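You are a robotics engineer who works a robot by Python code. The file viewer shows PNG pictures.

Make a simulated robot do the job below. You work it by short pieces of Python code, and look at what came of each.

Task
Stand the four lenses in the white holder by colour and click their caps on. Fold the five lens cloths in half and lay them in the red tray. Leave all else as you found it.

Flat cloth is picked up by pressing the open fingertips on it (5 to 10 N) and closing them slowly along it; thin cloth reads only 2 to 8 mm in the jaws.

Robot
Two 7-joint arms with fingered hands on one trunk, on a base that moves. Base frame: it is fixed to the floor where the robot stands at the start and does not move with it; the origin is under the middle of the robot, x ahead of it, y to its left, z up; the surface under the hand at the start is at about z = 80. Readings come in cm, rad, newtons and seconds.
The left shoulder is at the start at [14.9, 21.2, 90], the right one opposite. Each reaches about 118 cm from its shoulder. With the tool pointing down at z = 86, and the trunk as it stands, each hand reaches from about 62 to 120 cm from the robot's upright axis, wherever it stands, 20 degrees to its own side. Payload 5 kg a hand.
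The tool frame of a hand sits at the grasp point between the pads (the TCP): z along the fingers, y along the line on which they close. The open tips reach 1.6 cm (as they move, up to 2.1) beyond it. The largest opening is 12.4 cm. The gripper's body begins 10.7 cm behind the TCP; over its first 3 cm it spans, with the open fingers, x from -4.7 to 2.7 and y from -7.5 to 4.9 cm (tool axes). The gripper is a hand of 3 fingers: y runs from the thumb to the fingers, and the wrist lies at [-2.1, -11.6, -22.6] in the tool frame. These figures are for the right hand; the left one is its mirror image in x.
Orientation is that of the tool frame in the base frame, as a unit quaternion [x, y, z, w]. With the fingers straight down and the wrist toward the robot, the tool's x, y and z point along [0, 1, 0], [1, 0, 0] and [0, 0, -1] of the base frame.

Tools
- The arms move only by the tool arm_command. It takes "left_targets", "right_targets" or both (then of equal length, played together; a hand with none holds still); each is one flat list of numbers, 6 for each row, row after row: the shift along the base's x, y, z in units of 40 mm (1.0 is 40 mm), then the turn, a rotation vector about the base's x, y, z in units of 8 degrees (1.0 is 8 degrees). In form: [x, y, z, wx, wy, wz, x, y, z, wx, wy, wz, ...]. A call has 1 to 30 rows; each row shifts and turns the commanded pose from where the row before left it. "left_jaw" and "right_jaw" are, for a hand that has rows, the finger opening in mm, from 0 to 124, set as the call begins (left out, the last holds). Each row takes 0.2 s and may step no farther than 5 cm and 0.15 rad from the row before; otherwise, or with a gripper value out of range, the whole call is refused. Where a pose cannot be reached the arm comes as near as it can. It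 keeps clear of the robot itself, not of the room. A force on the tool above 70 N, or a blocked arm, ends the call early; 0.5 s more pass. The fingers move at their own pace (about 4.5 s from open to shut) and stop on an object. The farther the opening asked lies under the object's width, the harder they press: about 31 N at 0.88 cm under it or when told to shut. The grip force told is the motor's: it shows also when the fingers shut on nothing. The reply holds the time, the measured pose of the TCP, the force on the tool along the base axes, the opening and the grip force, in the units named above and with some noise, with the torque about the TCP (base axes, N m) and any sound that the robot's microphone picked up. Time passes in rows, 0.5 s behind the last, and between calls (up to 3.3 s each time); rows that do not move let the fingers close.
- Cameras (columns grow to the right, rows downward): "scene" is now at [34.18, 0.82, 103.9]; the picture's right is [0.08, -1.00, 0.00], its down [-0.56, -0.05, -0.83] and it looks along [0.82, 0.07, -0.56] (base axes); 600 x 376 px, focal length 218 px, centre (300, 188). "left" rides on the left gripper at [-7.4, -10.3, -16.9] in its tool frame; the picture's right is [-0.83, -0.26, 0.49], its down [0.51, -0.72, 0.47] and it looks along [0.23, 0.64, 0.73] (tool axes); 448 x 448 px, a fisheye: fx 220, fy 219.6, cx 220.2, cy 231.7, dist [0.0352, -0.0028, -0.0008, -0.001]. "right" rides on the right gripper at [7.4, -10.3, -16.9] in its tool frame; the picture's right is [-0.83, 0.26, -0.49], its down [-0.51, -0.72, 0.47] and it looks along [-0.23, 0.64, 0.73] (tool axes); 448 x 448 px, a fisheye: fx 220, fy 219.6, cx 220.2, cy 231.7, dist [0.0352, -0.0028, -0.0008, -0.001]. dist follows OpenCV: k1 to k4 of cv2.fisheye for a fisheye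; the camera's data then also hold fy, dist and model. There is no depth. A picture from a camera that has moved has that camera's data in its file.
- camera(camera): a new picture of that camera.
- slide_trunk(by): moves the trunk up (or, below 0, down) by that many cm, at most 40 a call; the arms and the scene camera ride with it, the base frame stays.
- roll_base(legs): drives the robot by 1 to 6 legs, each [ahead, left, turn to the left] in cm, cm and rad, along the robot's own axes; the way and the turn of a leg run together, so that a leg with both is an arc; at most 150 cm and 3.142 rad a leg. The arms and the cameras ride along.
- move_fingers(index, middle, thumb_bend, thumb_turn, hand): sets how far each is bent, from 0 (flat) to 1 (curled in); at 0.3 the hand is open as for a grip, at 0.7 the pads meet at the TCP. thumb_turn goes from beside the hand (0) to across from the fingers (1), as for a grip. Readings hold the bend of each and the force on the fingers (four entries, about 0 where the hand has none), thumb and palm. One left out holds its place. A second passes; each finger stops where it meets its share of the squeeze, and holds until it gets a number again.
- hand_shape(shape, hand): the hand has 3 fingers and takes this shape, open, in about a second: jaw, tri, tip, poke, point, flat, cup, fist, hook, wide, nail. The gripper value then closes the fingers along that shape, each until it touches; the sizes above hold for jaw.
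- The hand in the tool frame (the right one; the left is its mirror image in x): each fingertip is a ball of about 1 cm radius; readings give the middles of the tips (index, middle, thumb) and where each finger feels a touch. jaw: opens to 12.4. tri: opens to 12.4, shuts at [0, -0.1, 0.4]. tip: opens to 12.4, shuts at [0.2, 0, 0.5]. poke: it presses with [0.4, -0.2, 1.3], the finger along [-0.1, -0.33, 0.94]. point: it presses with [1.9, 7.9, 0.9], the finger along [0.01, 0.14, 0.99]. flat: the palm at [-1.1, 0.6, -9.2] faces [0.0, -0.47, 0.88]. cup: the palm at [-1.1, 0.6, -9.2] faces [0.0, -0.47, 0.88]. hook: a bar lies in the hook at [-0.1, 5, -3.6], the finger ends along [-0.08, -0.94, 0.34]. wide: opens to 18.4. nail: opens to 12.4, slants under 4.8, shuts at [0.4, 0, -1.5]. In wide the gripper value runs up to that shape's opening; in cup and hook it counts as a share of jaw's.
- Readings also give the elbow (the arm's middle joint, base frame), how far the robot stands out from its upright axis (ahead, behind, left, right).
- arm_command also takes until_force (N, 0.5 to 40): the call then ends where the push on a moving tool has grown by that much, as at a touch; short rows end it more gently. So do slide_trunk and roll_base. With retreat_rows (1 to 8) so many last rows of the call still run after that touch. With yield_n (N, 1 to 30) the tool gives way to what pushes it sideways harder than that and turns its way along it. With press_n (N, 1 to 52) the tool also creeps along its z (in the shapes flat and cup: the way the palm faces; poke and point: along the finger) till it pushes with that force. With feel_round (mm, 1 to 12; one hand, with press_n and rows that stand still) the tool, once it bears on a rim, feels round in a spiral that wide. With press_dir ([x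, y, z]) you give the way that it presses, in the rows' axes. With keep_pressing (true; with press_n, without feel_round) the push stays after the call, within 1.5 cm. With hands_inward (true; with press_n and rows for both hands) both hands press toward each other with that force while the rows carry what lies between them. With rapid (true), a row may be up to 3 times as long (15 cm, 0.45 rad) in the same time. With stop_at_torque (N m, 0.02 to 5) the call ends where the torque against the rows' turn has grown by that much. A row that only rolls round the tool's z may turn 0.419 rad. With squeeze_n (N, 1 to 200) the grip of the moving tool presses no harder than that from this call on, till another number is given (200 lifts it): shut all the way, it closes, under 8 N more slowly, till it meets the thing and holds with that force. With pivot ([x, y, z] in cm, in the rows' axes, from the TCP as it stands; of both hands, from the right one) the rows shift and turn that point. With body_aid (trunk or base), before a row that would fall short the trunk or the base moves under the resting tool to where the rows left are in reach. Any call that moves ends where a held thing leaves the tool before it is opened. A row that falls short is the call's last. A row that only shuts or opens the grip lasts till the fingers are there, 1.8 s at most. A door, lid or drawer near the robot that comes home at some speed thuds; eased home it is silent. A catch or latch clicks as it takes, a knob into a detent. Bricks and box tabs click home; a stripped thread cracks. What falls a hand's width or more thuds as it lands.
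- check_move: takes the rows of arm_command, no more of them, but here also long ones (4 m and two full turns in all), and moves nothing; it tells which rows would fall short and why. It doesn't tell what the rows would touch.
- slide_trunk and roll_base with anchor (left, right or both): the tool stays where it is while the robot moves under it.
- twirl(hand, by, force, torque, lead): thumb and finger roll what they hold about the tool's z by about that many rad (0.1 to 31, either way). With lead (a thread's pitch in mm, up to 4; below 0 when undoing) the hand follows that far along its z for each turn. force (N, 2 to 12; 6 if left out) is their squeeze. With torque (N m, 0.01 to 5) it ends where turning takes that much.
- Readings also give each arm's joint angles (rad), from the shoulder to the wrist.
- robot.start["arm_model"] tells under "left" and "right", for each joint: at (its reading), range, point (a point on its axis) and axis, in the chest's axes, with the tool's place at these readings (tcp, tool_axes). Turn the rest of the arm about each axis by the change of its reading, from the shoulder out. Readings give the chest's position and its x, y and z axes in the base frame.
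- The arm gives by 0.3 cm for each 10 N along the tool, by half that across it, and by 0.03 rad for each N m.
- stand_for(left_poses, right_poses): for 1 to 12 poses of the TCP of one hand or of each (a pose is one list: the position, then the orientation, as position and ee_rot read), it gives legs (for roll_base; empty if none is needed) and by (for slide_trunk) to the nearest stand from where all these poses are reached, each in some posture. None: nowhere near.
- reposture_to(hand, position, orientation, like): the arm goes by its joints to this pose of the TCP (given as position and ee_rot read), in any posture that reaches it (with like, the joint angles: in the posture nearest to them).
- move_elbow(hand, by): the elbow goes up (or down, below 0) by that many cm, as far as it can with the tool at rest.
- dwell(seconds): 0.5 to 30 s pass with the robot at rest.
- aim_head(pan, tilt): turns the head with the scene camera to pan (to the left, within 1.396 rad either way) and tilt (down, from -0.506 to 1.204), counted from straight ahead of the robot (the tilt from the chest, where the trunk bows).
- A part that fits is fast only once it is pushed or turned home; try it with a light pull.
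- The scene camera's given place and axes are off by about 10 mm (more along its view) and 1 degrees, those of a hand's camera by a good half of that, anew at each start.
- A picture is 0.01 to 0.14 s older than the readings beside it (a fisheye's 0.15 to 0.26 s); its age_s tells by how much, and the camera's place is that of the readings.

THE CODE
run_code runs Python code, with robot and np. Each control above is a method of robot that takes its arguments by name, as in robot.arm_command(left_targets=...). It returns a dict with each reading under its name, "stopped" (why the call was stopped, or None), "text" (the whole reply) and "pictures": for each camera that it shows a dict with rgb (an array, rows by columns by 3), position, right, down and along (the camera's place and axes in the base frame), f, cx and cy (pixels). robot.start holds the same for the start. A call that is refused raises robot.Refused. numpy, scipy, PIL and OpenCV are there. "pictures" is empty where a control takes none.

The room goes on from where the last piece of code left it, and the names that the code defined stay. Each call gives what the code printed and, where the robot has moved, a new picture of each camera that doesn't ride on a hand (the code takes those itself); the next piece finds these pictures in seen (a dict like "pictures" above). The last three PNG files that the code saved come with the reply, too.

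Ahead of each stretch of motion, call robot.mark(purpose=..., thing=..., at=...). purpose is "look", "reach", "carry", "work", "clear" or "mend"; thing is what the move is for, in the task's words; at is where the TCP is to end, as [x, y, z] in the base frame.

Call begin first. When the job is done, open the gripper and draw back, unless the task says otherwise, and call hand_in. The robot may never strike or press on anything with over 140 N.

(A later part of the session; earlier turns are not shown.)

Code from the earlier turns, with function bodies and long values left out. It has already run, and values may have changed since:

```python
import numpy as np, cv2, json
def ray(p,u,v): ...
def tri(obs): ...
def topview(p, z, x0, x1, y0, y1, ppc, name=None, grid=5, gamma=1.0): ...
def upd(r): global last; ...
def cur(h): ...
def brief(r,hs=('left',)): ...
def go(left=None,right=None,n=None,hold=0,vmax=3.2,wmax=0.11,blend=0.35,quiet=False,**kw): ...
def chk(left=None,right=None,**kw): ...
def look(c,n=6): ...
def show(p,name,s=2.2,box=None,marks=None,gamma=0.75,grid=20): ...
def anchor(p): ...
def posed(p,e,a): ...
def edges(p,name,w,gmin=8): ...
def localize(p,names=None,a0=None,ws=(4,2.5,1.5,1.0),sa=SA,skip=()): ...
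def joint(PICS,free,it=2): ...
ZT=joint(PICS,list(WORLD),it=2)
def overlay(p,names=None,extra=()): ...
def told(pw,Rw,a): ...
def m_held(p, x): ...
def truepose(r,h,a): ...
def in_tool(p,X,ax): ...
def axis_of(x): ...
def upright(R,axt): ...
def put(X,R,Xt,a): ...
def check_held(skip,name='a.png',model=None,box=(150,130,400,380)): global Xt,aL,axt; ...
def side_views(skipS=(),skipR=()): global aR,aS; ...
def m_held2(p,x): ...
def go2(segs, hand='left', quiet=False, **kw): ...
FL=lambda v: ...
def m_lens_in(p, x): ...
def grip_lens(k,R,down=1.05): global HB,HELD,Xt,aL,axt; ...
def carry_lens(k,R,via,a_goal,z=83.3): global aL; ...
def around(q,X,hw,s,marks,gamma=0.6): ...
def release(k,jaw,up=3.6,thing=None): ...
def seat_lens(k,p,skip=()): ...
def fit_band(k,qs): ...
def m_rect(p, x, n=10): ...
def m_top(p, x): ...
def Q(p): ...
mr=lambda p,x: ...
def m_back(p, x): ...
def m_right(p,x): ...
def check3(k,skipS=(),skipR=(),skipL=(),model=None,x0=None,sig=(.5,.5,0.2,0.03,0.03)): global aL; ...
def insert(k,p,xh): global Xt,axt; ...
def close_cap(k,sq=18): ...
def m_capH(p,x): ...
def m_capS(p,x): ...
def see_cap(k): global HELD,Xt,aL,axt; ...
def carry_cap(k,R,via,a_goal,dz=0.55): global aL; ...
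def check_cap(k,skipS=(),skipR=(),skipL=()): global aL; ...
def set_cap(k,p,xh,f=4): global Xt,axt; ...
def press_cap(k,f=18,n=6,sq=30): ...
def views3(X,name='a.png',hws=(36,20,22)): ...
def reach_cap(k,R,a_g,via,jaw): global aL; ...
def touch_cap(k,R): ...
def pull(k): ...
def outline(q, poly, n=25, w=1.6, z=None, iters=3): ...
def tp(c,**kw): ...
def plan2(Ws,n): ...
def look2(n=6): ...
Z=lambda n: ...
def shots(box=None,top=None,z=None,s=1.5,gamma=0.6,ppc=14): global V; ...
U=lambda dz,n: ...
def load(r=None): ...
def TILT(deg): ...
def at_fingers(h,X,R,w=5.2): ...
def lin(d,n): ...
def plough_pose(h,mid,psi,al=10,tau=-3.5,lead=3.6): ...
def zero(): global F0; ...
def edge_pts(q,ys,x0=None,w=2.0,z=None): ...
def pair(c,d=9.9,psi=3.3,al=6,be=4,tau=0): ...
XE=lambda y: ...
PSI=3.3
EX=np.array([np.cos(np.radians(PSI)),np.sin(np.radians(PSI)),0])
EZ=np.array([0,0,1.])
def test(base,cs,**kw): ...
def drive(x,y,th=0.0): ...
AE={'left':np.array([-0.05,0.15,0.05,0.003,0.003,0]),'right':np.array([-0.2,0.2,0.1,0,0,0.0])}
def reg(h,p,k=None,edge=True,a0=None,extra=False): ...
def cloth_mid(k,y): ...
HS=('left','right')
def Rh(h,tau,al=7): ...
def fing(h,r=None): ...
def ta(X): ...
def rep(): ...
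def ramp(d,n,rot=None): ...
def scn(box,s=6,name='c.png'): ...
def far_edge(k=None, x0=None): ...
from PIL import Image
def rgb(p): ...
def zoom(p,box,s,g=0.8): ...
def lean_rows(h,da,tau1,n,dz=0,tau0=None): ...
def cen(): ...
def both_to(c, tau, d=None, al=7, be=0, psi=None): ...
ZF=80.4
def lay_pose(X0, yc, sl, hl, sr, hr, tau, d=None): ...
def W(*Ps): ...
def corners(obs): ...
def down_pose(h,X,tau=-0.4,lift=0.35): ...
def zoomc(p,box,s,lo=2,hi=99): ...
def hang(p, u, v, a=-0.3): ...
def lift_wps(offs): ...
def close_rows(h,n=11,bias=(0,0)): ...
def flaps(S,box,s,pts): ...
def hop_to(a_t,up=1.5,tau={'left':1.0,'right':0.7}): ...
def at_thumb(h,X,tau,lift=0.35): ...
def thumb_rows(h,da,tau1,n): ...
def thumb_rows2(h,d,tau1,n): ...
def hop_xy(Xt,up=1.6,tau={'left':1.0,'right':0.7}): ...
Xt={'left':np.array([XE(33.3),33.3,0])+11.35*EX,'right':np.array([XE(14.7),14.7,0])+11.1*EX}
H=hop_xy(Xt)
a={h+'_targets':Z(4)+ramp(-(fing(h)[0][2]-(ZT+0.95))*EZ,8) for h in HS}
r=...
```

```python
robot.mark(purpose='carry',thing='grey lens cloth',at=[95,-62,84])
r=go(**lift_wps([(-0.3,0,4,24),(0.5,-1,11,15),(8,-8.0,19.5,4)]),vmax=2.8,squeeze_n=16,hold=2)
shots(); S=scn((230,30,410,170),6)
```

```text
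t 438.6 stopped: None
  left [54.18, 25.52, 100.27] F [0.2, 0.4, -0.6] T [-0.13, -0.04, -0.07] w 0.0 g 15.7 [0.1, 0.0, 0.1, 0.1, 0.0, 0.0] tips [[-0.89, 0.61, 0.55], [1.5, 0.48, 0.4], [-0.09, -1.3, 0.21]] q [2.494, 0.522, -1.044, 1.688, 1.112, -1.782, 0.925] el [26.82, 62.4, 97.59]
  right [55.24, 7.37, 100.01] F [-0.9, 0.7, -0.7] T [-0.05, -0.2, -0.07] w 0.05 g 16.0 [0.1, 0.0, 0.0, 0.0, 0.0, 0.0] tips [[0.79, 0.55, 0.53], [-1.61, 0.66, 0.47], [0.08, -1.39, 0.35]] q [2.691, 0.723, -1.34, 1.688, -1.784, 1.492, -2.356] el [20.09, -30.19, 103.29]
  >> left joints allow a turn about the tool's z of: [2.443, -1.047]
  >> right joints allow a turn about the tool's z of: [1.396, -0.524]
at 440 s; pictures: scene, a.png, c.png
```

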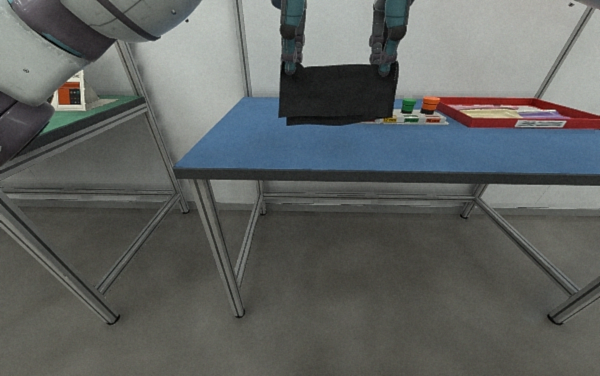

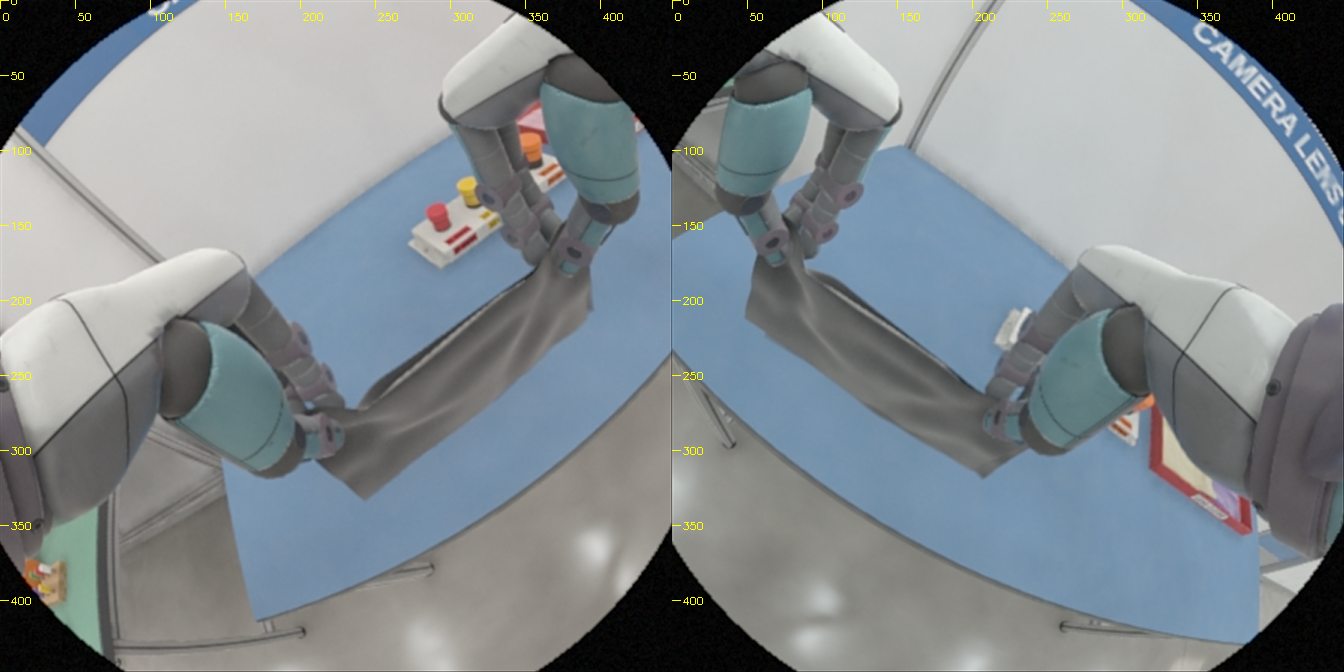

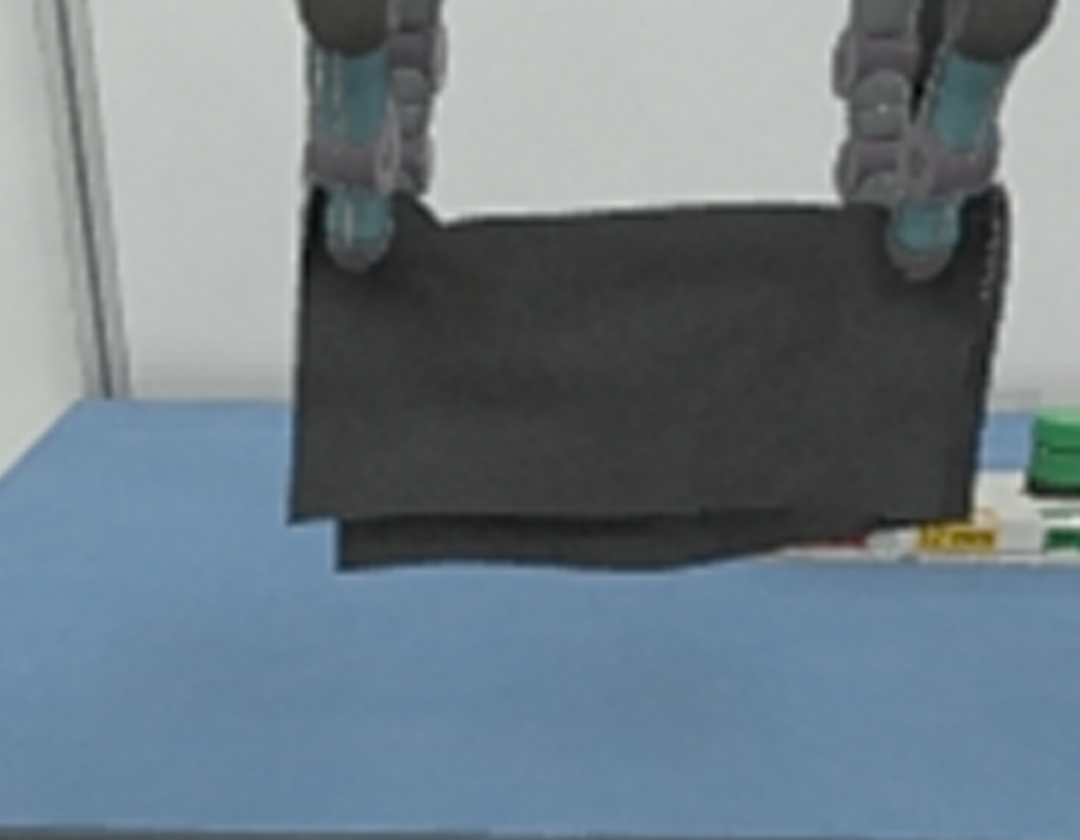

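```python
flaps(S,(230,30),6,{'near-left':(288,524),'far-left':(337,572),'near-mid':(620,516),'far-mid':(620,570),'near-right':(940,520),'far-right':(970,520),'thumbL':(355,271),'thumbR':(918,279)})
r=drive(-14.5,-57.3)
shots(top=(76,116,-82,-24),z=ZT+3.5,ppc=12)
```

```text
near-left [ 12.8 -11.2]
far-left [ 10.9 -13.1]
near-mid [ -0.3 -10.8]
far-mid [ -0.5 -12.9]
near-right [-12.8 -10.8]
far-right [-14.  -10.8]
thumbL [ 9.8 -2.1]
thumbR [-9.7 -2.2]
t 447.1 stopped: None
  left [70.17, -51.38, 100.24] F [0.4, 0.2, -0.5] T [-0.1, 0.01, -0.05] w 0.0 g 16.4 [0.1, 0.0, 0.0, 0.0, 0.0, 0.0] tips [[-0.89, 0.61, 0.55], [1.5, 0.48, 0.4], [-0.09, -1.3, 0.21]] q [2.492, 0.522, -1.044, 1.689, 1.112, -1.782, 0.927] el [42.51, -14.7, 97.52]
  right [71.35, -69.54, 99.98] F [-0.6, 0.8, -0.4] T [-0.06, -0.11, -0.07] w 0.05 g 15.9 [0.0, 0.1, 0.0, 0.1, 0.0, 0.0] tips [[0.79, 0.55, 0.53], [-1.61, 0.66, 0.47], [0.08, -1.39, 0.35]] q [2.691, 0.724, -1.34, 1.688, -1.785, 1.492, -2.356] el [36.4, -107.19, 103.3]
[-14.55, -56.97, 0.004] [92.0, 30.0, 52.0, 59.0]
at 448 s; pictures: scene, a.png, b.png
```

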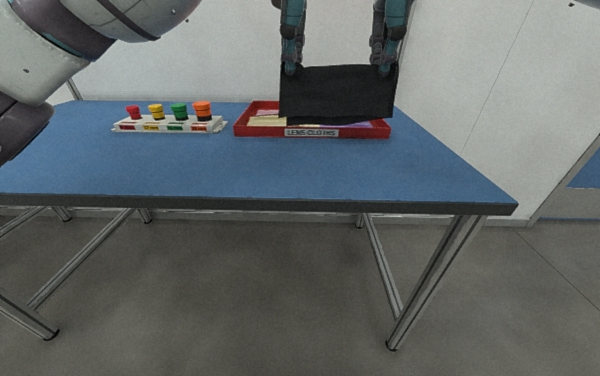

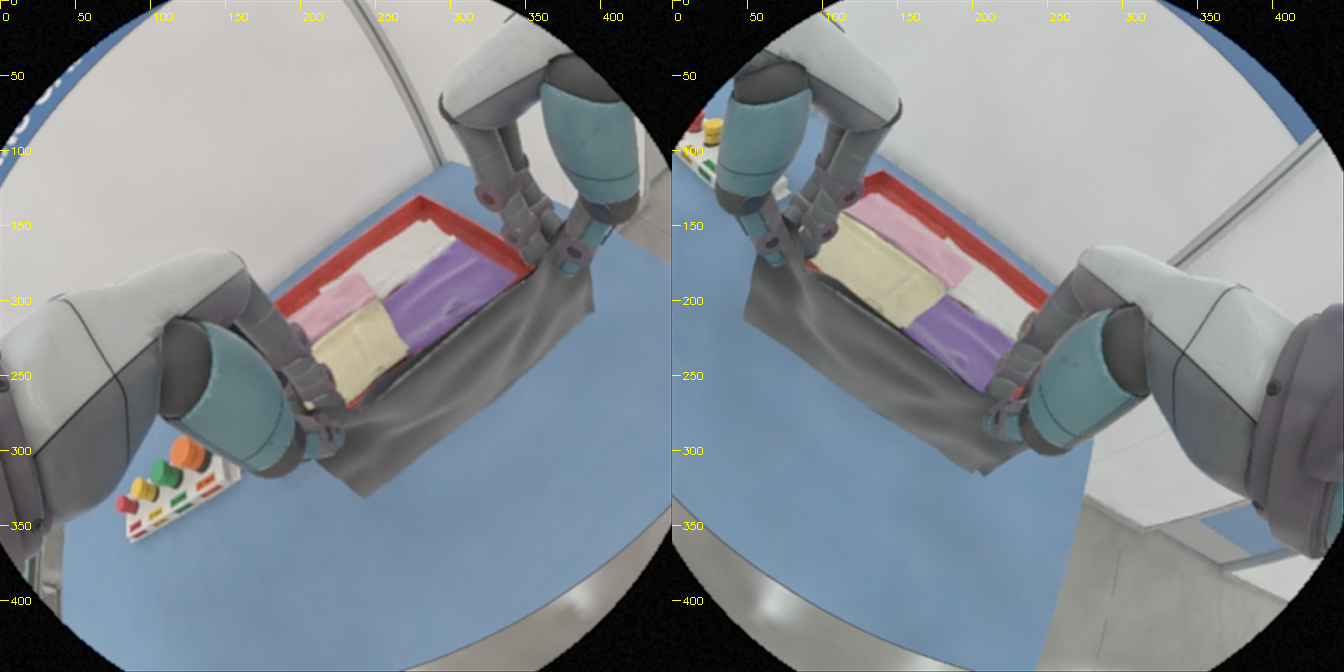

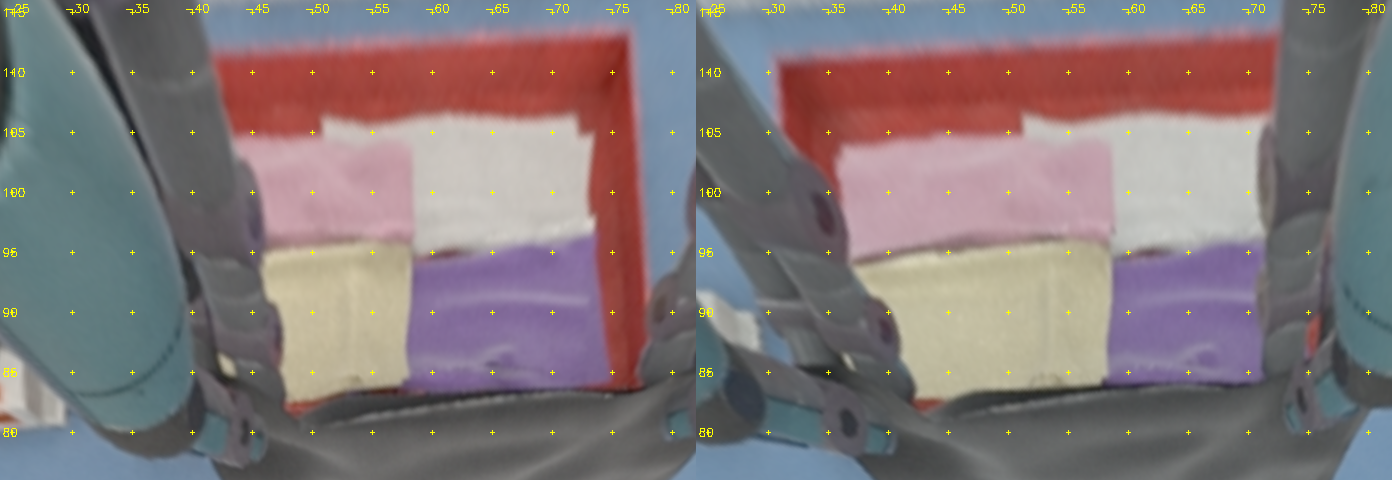

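```python
d0=np.linalg.norm(cur('left')[0]-cur('right')[0])/2-0.03
X0,YC=85.2,-62.5
Pa=lay_pose(X0,YC,-3,19,-3,18.5,1); Pb=lay_pose(X0,YC,0,15.5,0,14.3,-1)
r=go(**W(Pa,Pb),vmax=3.0,quiet=True)
P1=lay_pose(X0,YC,0,13.7,0,12.5,-1); P2=lay_pose(X0,YC,2.0,11.8,0.8,11.3,-1); P3=lay_pose(X0,YC,0.4,11.2,0.8,10.6,-1)
Pm=lay_pose(X0,YC,5.0,8.2,5.3,7.5,-4); P4=lay_pose(X0,YC,8.9,4.6,8.9,3.9,-7)
chk(**W(P1,P2,P3,Pm,P4),vmax=1.2,blend=0.25)
r=go(**W(P1,P2,P3,Pm,P4),vmax=1.2,blend=0.25)
shots(top=(78,114,-80,-42),z=ZF+1.2,ppc=16); S=scn((270,80,410,160),8)
```

```text
16 rows: every row is in reach
left fingertips at the last pose, as now bent (base frame): [[93.5, -53.8, 84.4], [93.6, -51.4, 84.5], [91.7, -52.8, 84.8]]
right fingertips at the last pose, as now bent (base frame): [[94.5, -70.1, 83.3], [94.9, -72.4, 83.3], [92.7, -71.1, 83.7]]
t 453.3 stopped: None
  left [93.02, -52.88, 85.0] F [-0.2, -0.1, -0.6] T [-0.06, -0.08, -0.01] w 0.0 g 15.8 [0.0, 0.0, 0.0, 0.0, 0.1, 0.0] tips [[-0.89, 0.61, 0.55], [1.5, 0.48, 0.4], [0.03, -1.33, 0.29]] q [2.417, 0.195, -1.141, 0.82, 1.063, -1.454, 0.492] el [47.59, -29.7, 94.2]
  right [94.1, -70.99, 83.88] F [-0.2, 0.6, -0.3] T [-0.01, -0.06, 0.0] w 0.05 g 16.1 [0.1, 0.0, 0.1, 0.0, 0.0, 0.1] tips [[0.79, 0.55, 0.53], [-1.61, 0.66, 0.47], [0.14, -1.55, 0.29]] q [2.498, 0.351, -1.396, 0.82, -1.777, 1.316, -2.838] el [46.1, -91.27, 96.92]
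  >> left joints allow a turn about the tool's z of: [0.873, -0.873]
  >> right joints allow a turn about the tool's z of: [1.047, 0.0]
at 453 s; pictures: scene, a.png, b.png, c.png
```

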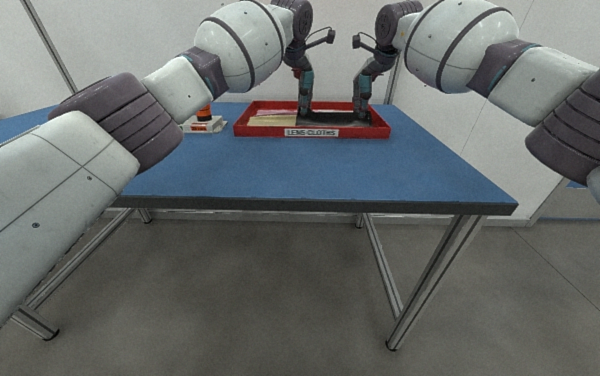

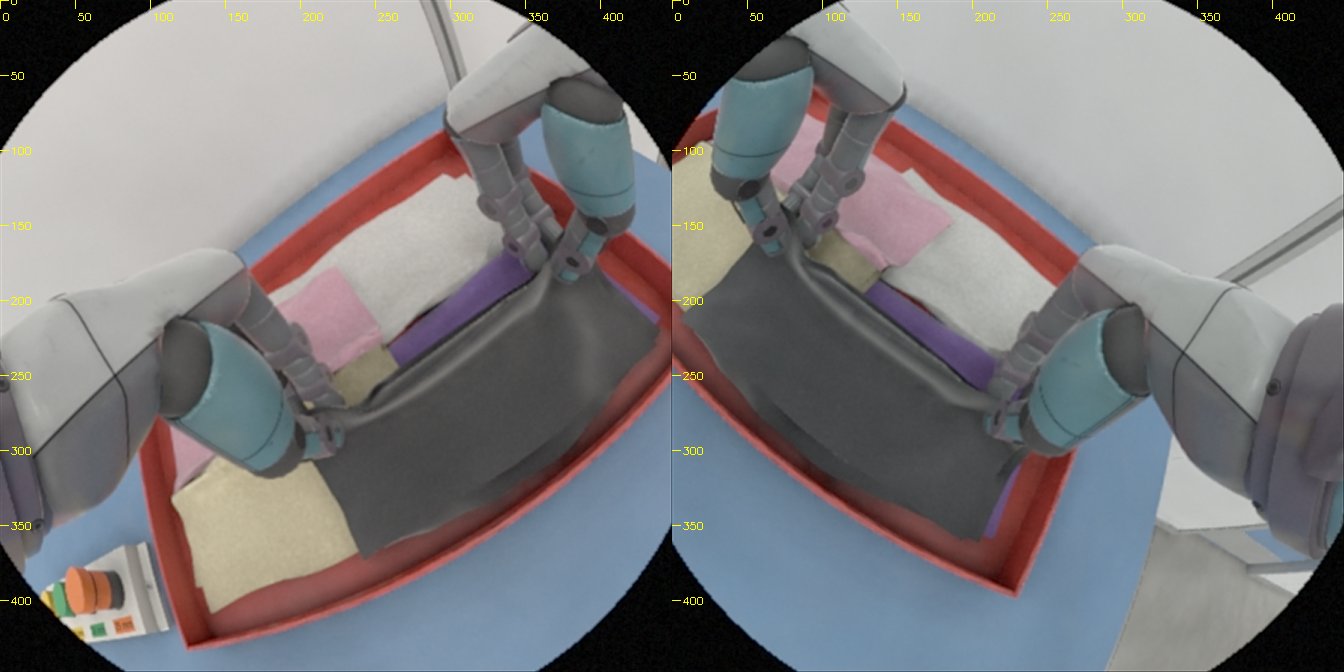

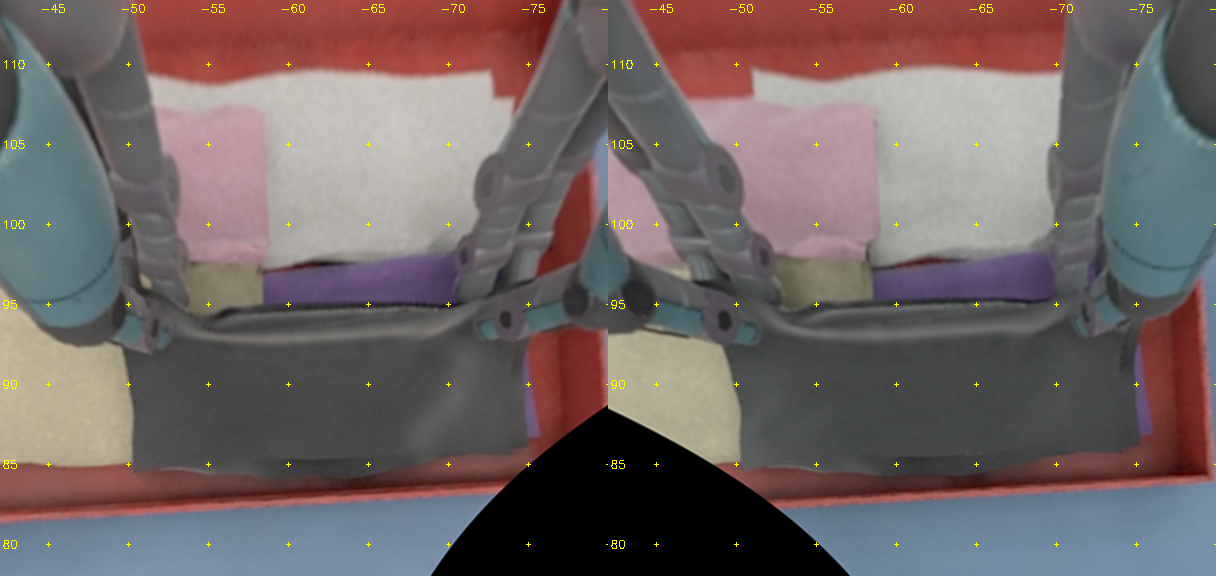

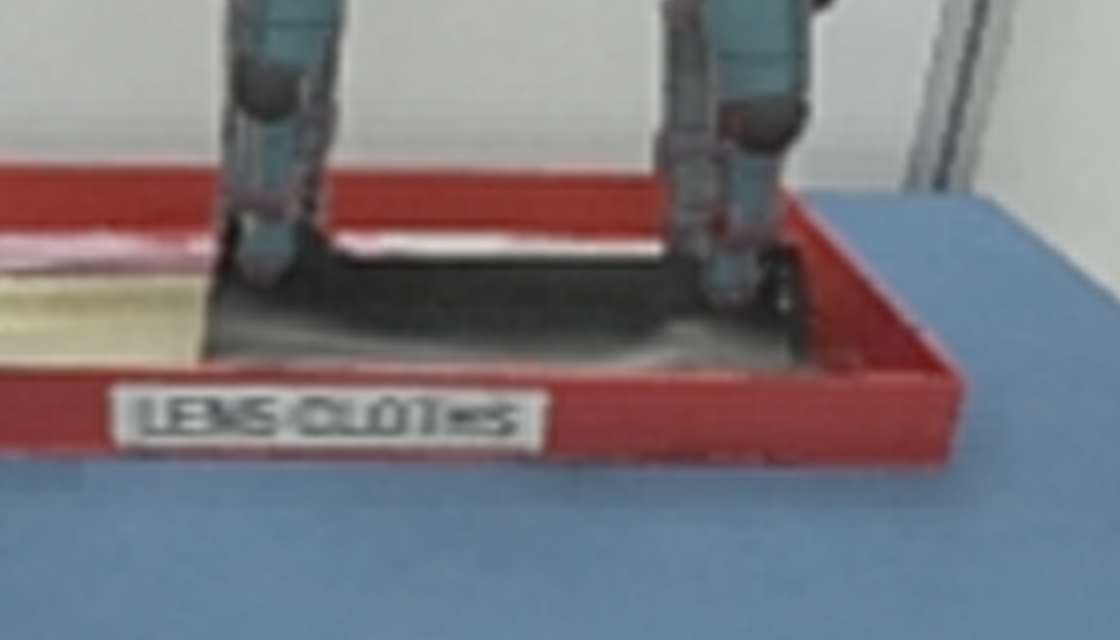

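```python
robot.mark(purpose='clear',thing='grey lens cloth',at=[96,-61.8,85])
P5=lay_pose(X0,YC,11.5,5.0,11.5,4.4,1)
r=go(**W(P5),n=5,left_jaw=40,right_jaw=40)
shots(top=(78,114,-80,-42),z=ZF+1.2,ppc=16); S=scn((230,80,410,160),7)
```

```text
t 454.9 stopped: None
  left [95.64, -52.7, 85.27] F [0.0, 0.7, -0.6] T [-0.13, -0.07, -0.05] w 3.85 g 0.1 [0.0, 0.0, 0.0, 0.1, 0.1, 0.0] tips [[-0.9, 3.03, 0.48], [1.54, 2.89, 0.47], [0.02, -3.1, 0.37]] q [2.402, 0.215, -1.154, 0.864, 0.983, -1.344, 0.52] el [47.6, -28.82, 93.51]
  right [96.7, -70.82, 84.39] F [-0.1, 0.4, -0.2] T [-0.04, -0.03, -0.02] w 3.93 g 0.0 [0.1, 0.1, 0.1, 0.0, 0.0, 0.0] tips [[0.81, 2.88, 0.47], [-1.6, 2.99, 0.61], [0.0, -3.01, 0.23]] q [2.484, 0.374, -1.393, 0.859, -1.833, 1.187, -2.808] el [45.91, -92.31, 96.29]
  >> left joints allow a turn about the tool's z of: [0.873, -1.047]
  >> right joints allow a turn about the tool's z of: [1.047, 0.0]
at 455 s; pictures: scene, a.png, b.png, c.png
```

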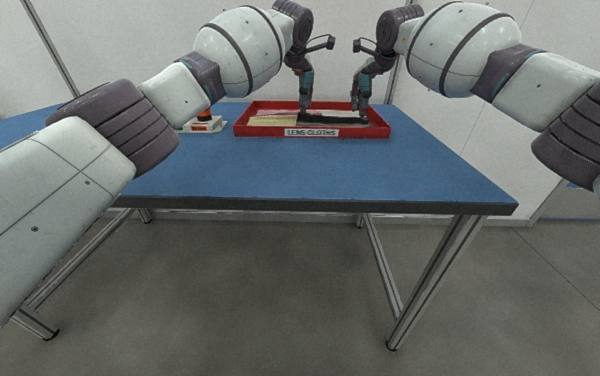

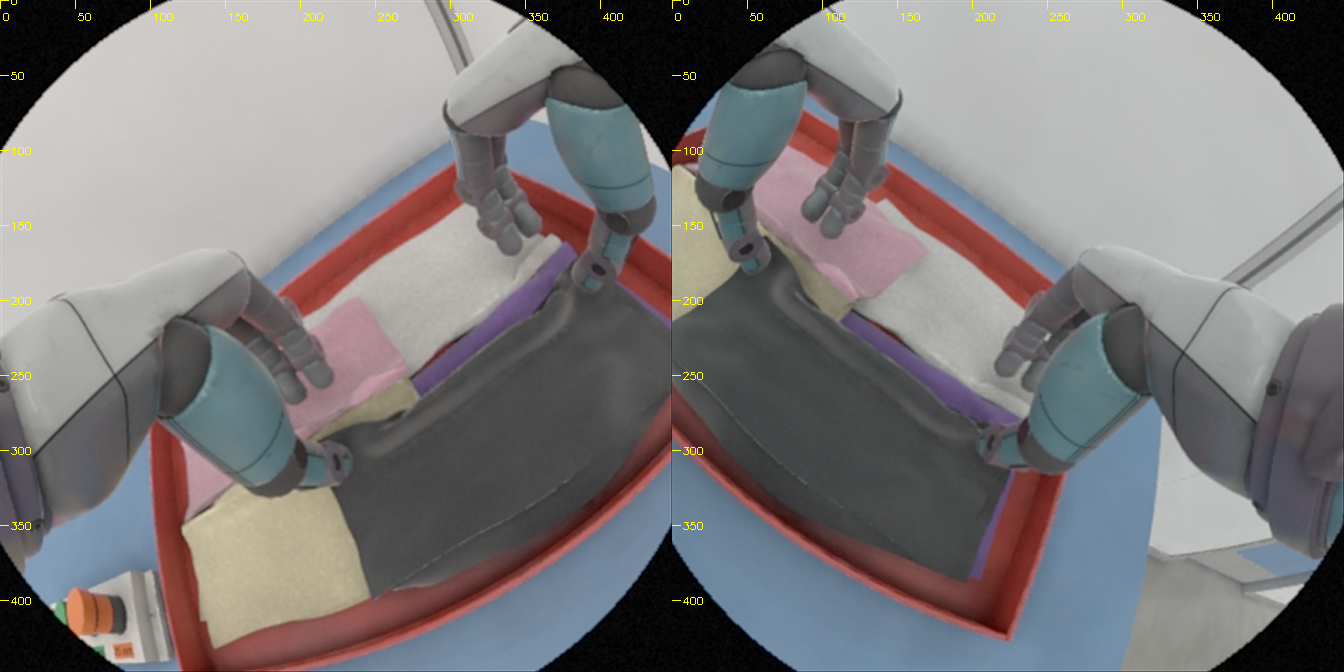

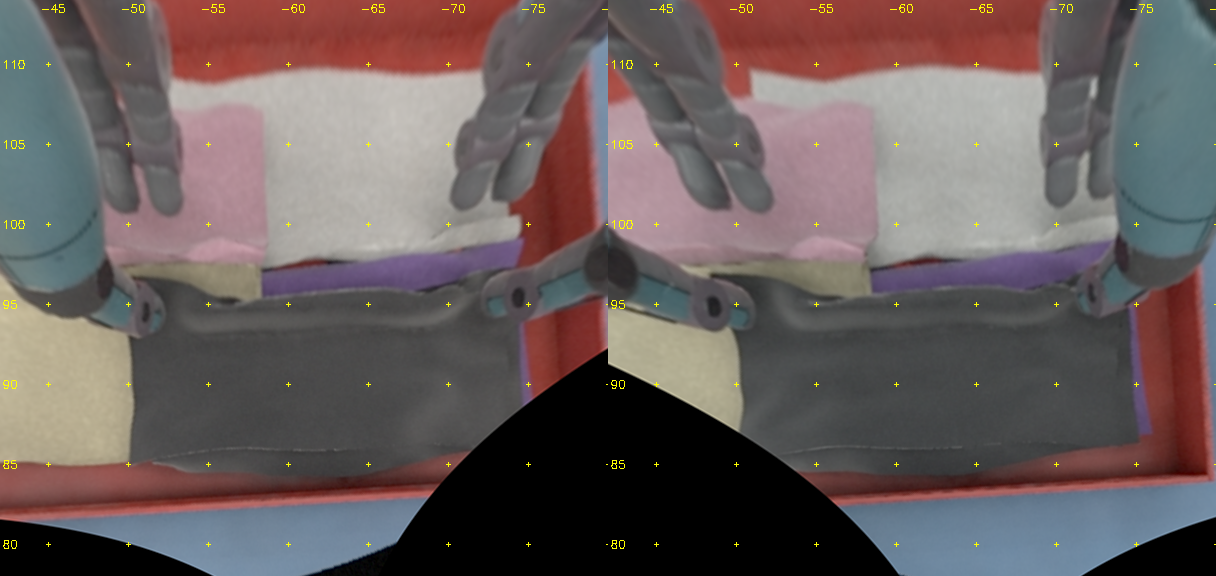

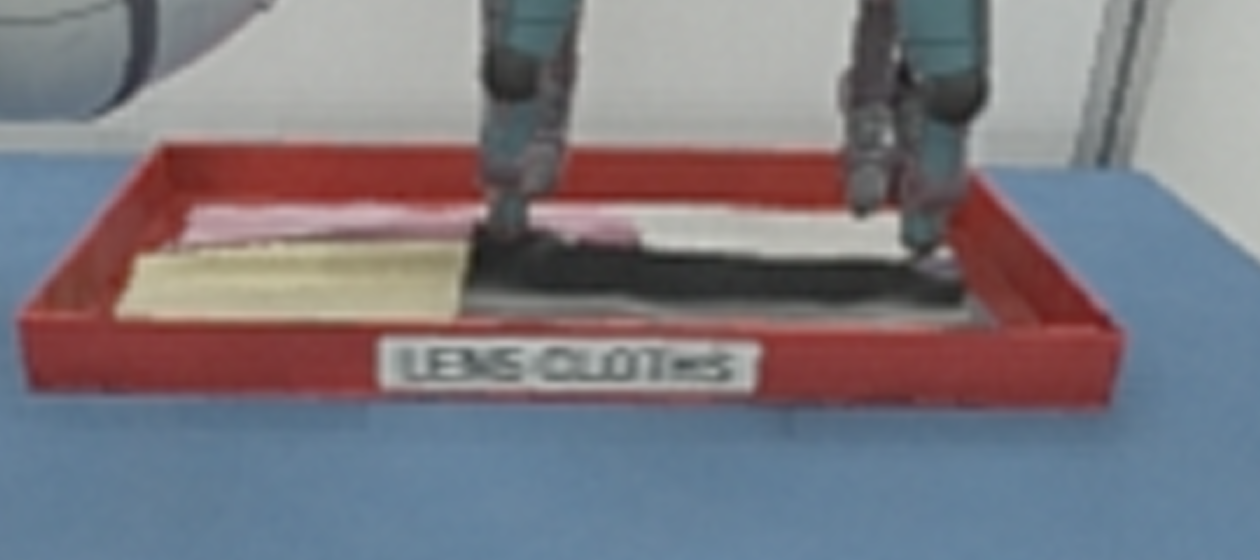

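```python
V=look2(14); S=look('scene',14)
def zg(p,box,s,g=0.55):
    a=np.asarray(p['rgb']).astype(float)[box[1]:box[3],box[0]:box[2]]
    a=(np.clip((a-35)/110,0,1)**g*255).astype(np.uint8)
    return Image.fromarray(a).resize((a.shape[1]*s,a.shape[0]*s),Image.BICUBIC)
zg(V['left'],(190,140,448,410),4,1).save('a.png'); zg(V['right'],(0,130,258,400),4,1).save('b.png'); zg(S,(285,100,385,140),13,0.6).save('c.png')
ims=[]
for z in (1.5,2.5,3.5):
    A_=[topview(Q(V[h]),ZF+z,88,102,-78,-46,18,gamma=0.7,grid=0).astype(float).mean(2) for h in HS]
    ims.append(np.clip(np.dstack([A_[0],A_[1],A_[1]])*1.5-40,0,255).astype(np.uint8))
```

```text
at 455 s; pictures: a.png, b.png, c.png
```

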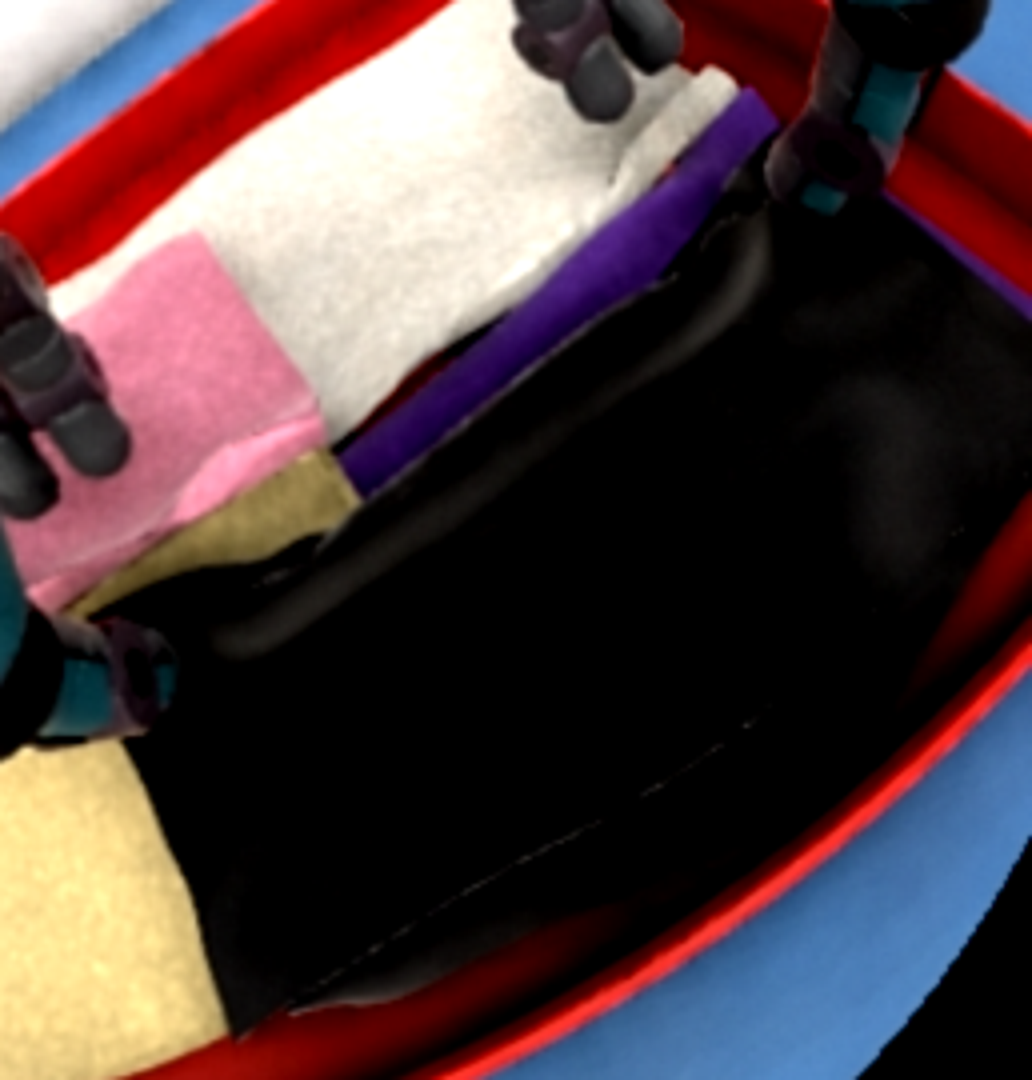

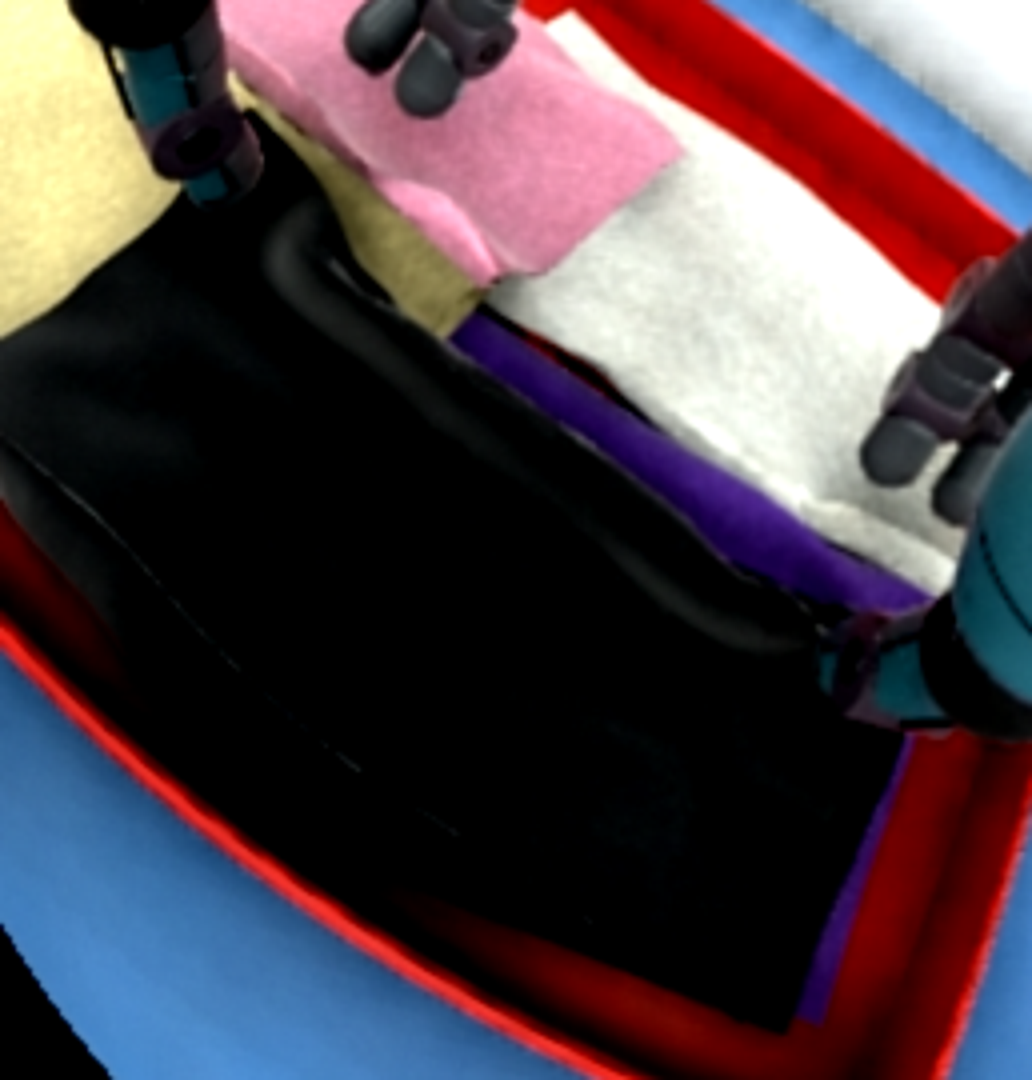

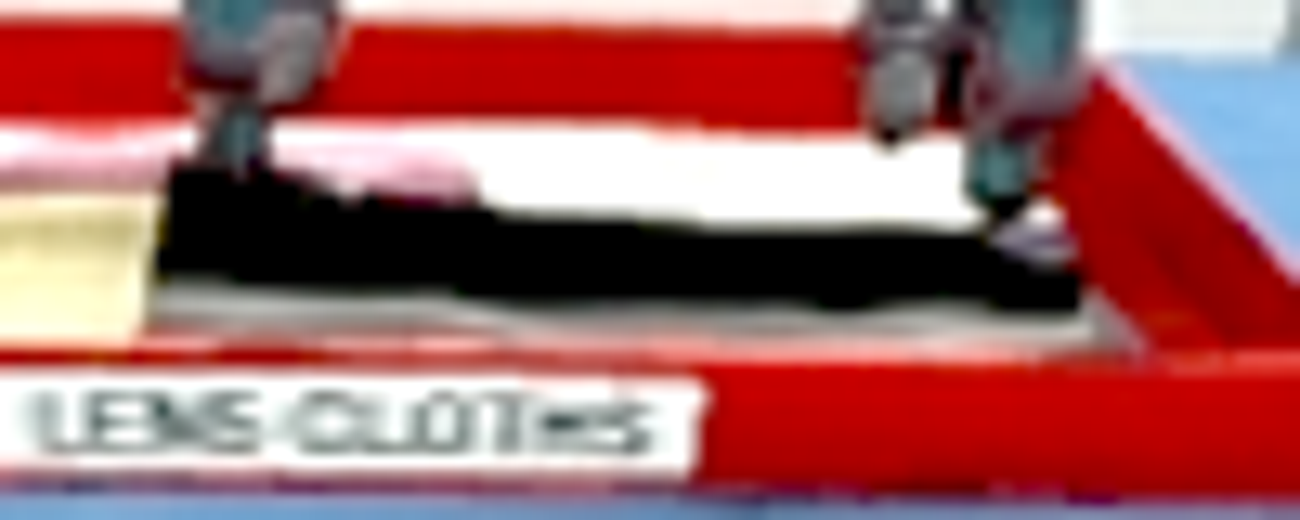

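```python
QL,QR=Q(V['left']),Q(V['right'])
for n,l,r_ in(('grey fold left end',(88,617),(250,112)),('yellow back right corner',(328,448),(485,290)),('pink loop',(235,450),(430,190)),('grey/yellow/purple meeting',(362,500),(450,338)),('pink back right corner',(200,233),(683,152)),('grey front left corner',(235,1035),(0,440)),('white fold kink',(615,180),(805,500))):
    X,e=tri([(QL,190+l[0]/4,140+l[1]/4),(QR,r_[0]/4,130+r_[1]/4)]); print(n,X.round(1),'height',round(X[2]-ZF,1),e)
```

```text
grey fold left end [ 94.2 -52.2  85.9] height 5.5 [array([-0. , -0.1]), array([-0.1,  0.1])]
yellow back right corner [ 97.2 -58.3  82. ] height 1.6 [array([-0.7, -1.5]), array([-1.2,  1.1])]
pink loop [ 96.2 -56.7  85.4] height 5.0 [array([-0.2, -0.4]), array([-0.3,  0.3])]
grey/yellow/purple meeting [ 96.  -58.3  80.9] height 0.5 [array([-0.7, -1.6]), array([-1.3,  1.1])]
pink back right corner [107.5 -58.4  81.1] height 0.7 [array([-0.5, -0.8]), array([-0.6,  0.7])]
grey front left corner [ 85.4 -45.5  71.3] height -9.1 [array([-0.2, -3.6]), array([-3.1,  1.4])]
white fold kink [ 98.4 -68.7  82.5] height 2.1 [array([0.3, 0.4]), array([ 0.3, -0.4])]
at 455 s; pictures: none, as the robot has not moved
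```

```python
def atx(p,u,v,x):
    d=ray(p,u,v); o=np.array(p['position']); return o+d*(x-o[0])/d[0]
for n,(u,v),x in(('front rim',(750,350),82.5),('back rim',(600,28),112.4),('grey left end',(175,160),95.5),('grey crest y-55',(400,197),94.5),('grey crest middle',(750,230),94.8),('yellow crest',(80,193),96.0),('pink crest',(420,160),98)):
    X=atx(S,285+u/13,100+v/13,x); print(n,X.round(1),'over tray floor',round(X[2]-ZF,1))
```

```text
front rim [ 82.5 -64.6  83.2] over tray floor 2.8
back rim [112.4 -62.3  82.9] over tray floor 2.5
grey left end [ 95.5 -50.4  83.3] over tray floor 2.9
grey crest y-55 [ 94.5 -56.4  82.8] over tray floor 2.4
grey crest middle [ 94.8 -65.7  82.1] over tray floor 1.7
yellow crest [ 96.  -47.8  82.2] over tray floor 1.8
pink crest [ 98.  -56.9  82.7] over tray floor 2.3
at 455 s; pictures: none, as the robot has not moved
```

```python
robot.mark(purpose='clear',thing='grey lens cloth',at=[84,-57,99])
Pu=pair([95,-61.5,90],d=9.3,psi=PSI,al=7,be=0,tau=1); Pv=pair([86,-57,100],d=11,psi=PSI,al=5,be=0,tau=2)
r=go(**W(Pu,Pv),vmax=3.2)
V=look2(12)
ims=[topview(Q(V[h]),ZF+1.0,79,115,-81,-28,14,gamma=0.7) for h in HS]
Image.fromarray(np.hstack(ims)).save('b.png')
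ims=[show(V[h],'/tmp/t.bmp',1.8,None,gamma=0.7,grid=0) for h in HS]; Image.fromarray(np.hstack(ims)).save('a.png')
S=scn((100,85,410,150),5)
```

```text
t 457.2 stopped: None
  left [85.38, -46.03, 100.01] F [-0.2, 0.5, -0.3] T [-0.08, -0.07, -0.03] w 3.85 g 0.0 [0.0, 0.0, 0.0, 0.1, 0.0, 0.1] tips [[-0.9, 3.03, 0.48], [1.54, 2.89, 0.47], [0.02, -3.1, 0.37]] q [2.524, 0.419, -1.098, 1.199, 1.063, -1.602, 0.63] el [44.32, -19.29, 99.1]
  right [86.65, -67.98, 99.97] F [-0.7, 0.0, 0.1] T [0.0, -0.13, -0.03] w 3.93 g 0.1 [0.0, 0.0, 0.1, 0.0, 0.1, 0.0] tips [[0.81, 2.88, 0.47], [-1.6, 2.99, 0.61], [0.0, -3.01, 0.23]] q [2.672, 0.469, -1.391, 1.157, -1.81, 1.395, -2.581] el [42.49, -96.61, 104.3]
  >> left joints allow a turn about the tool's z of: [1.396, -1.571]
  >> right joints allow a turn about the tool's z of: [1.571, -0.349]
at 457 s; pictures: scene, b.png, a.png, c.png
```

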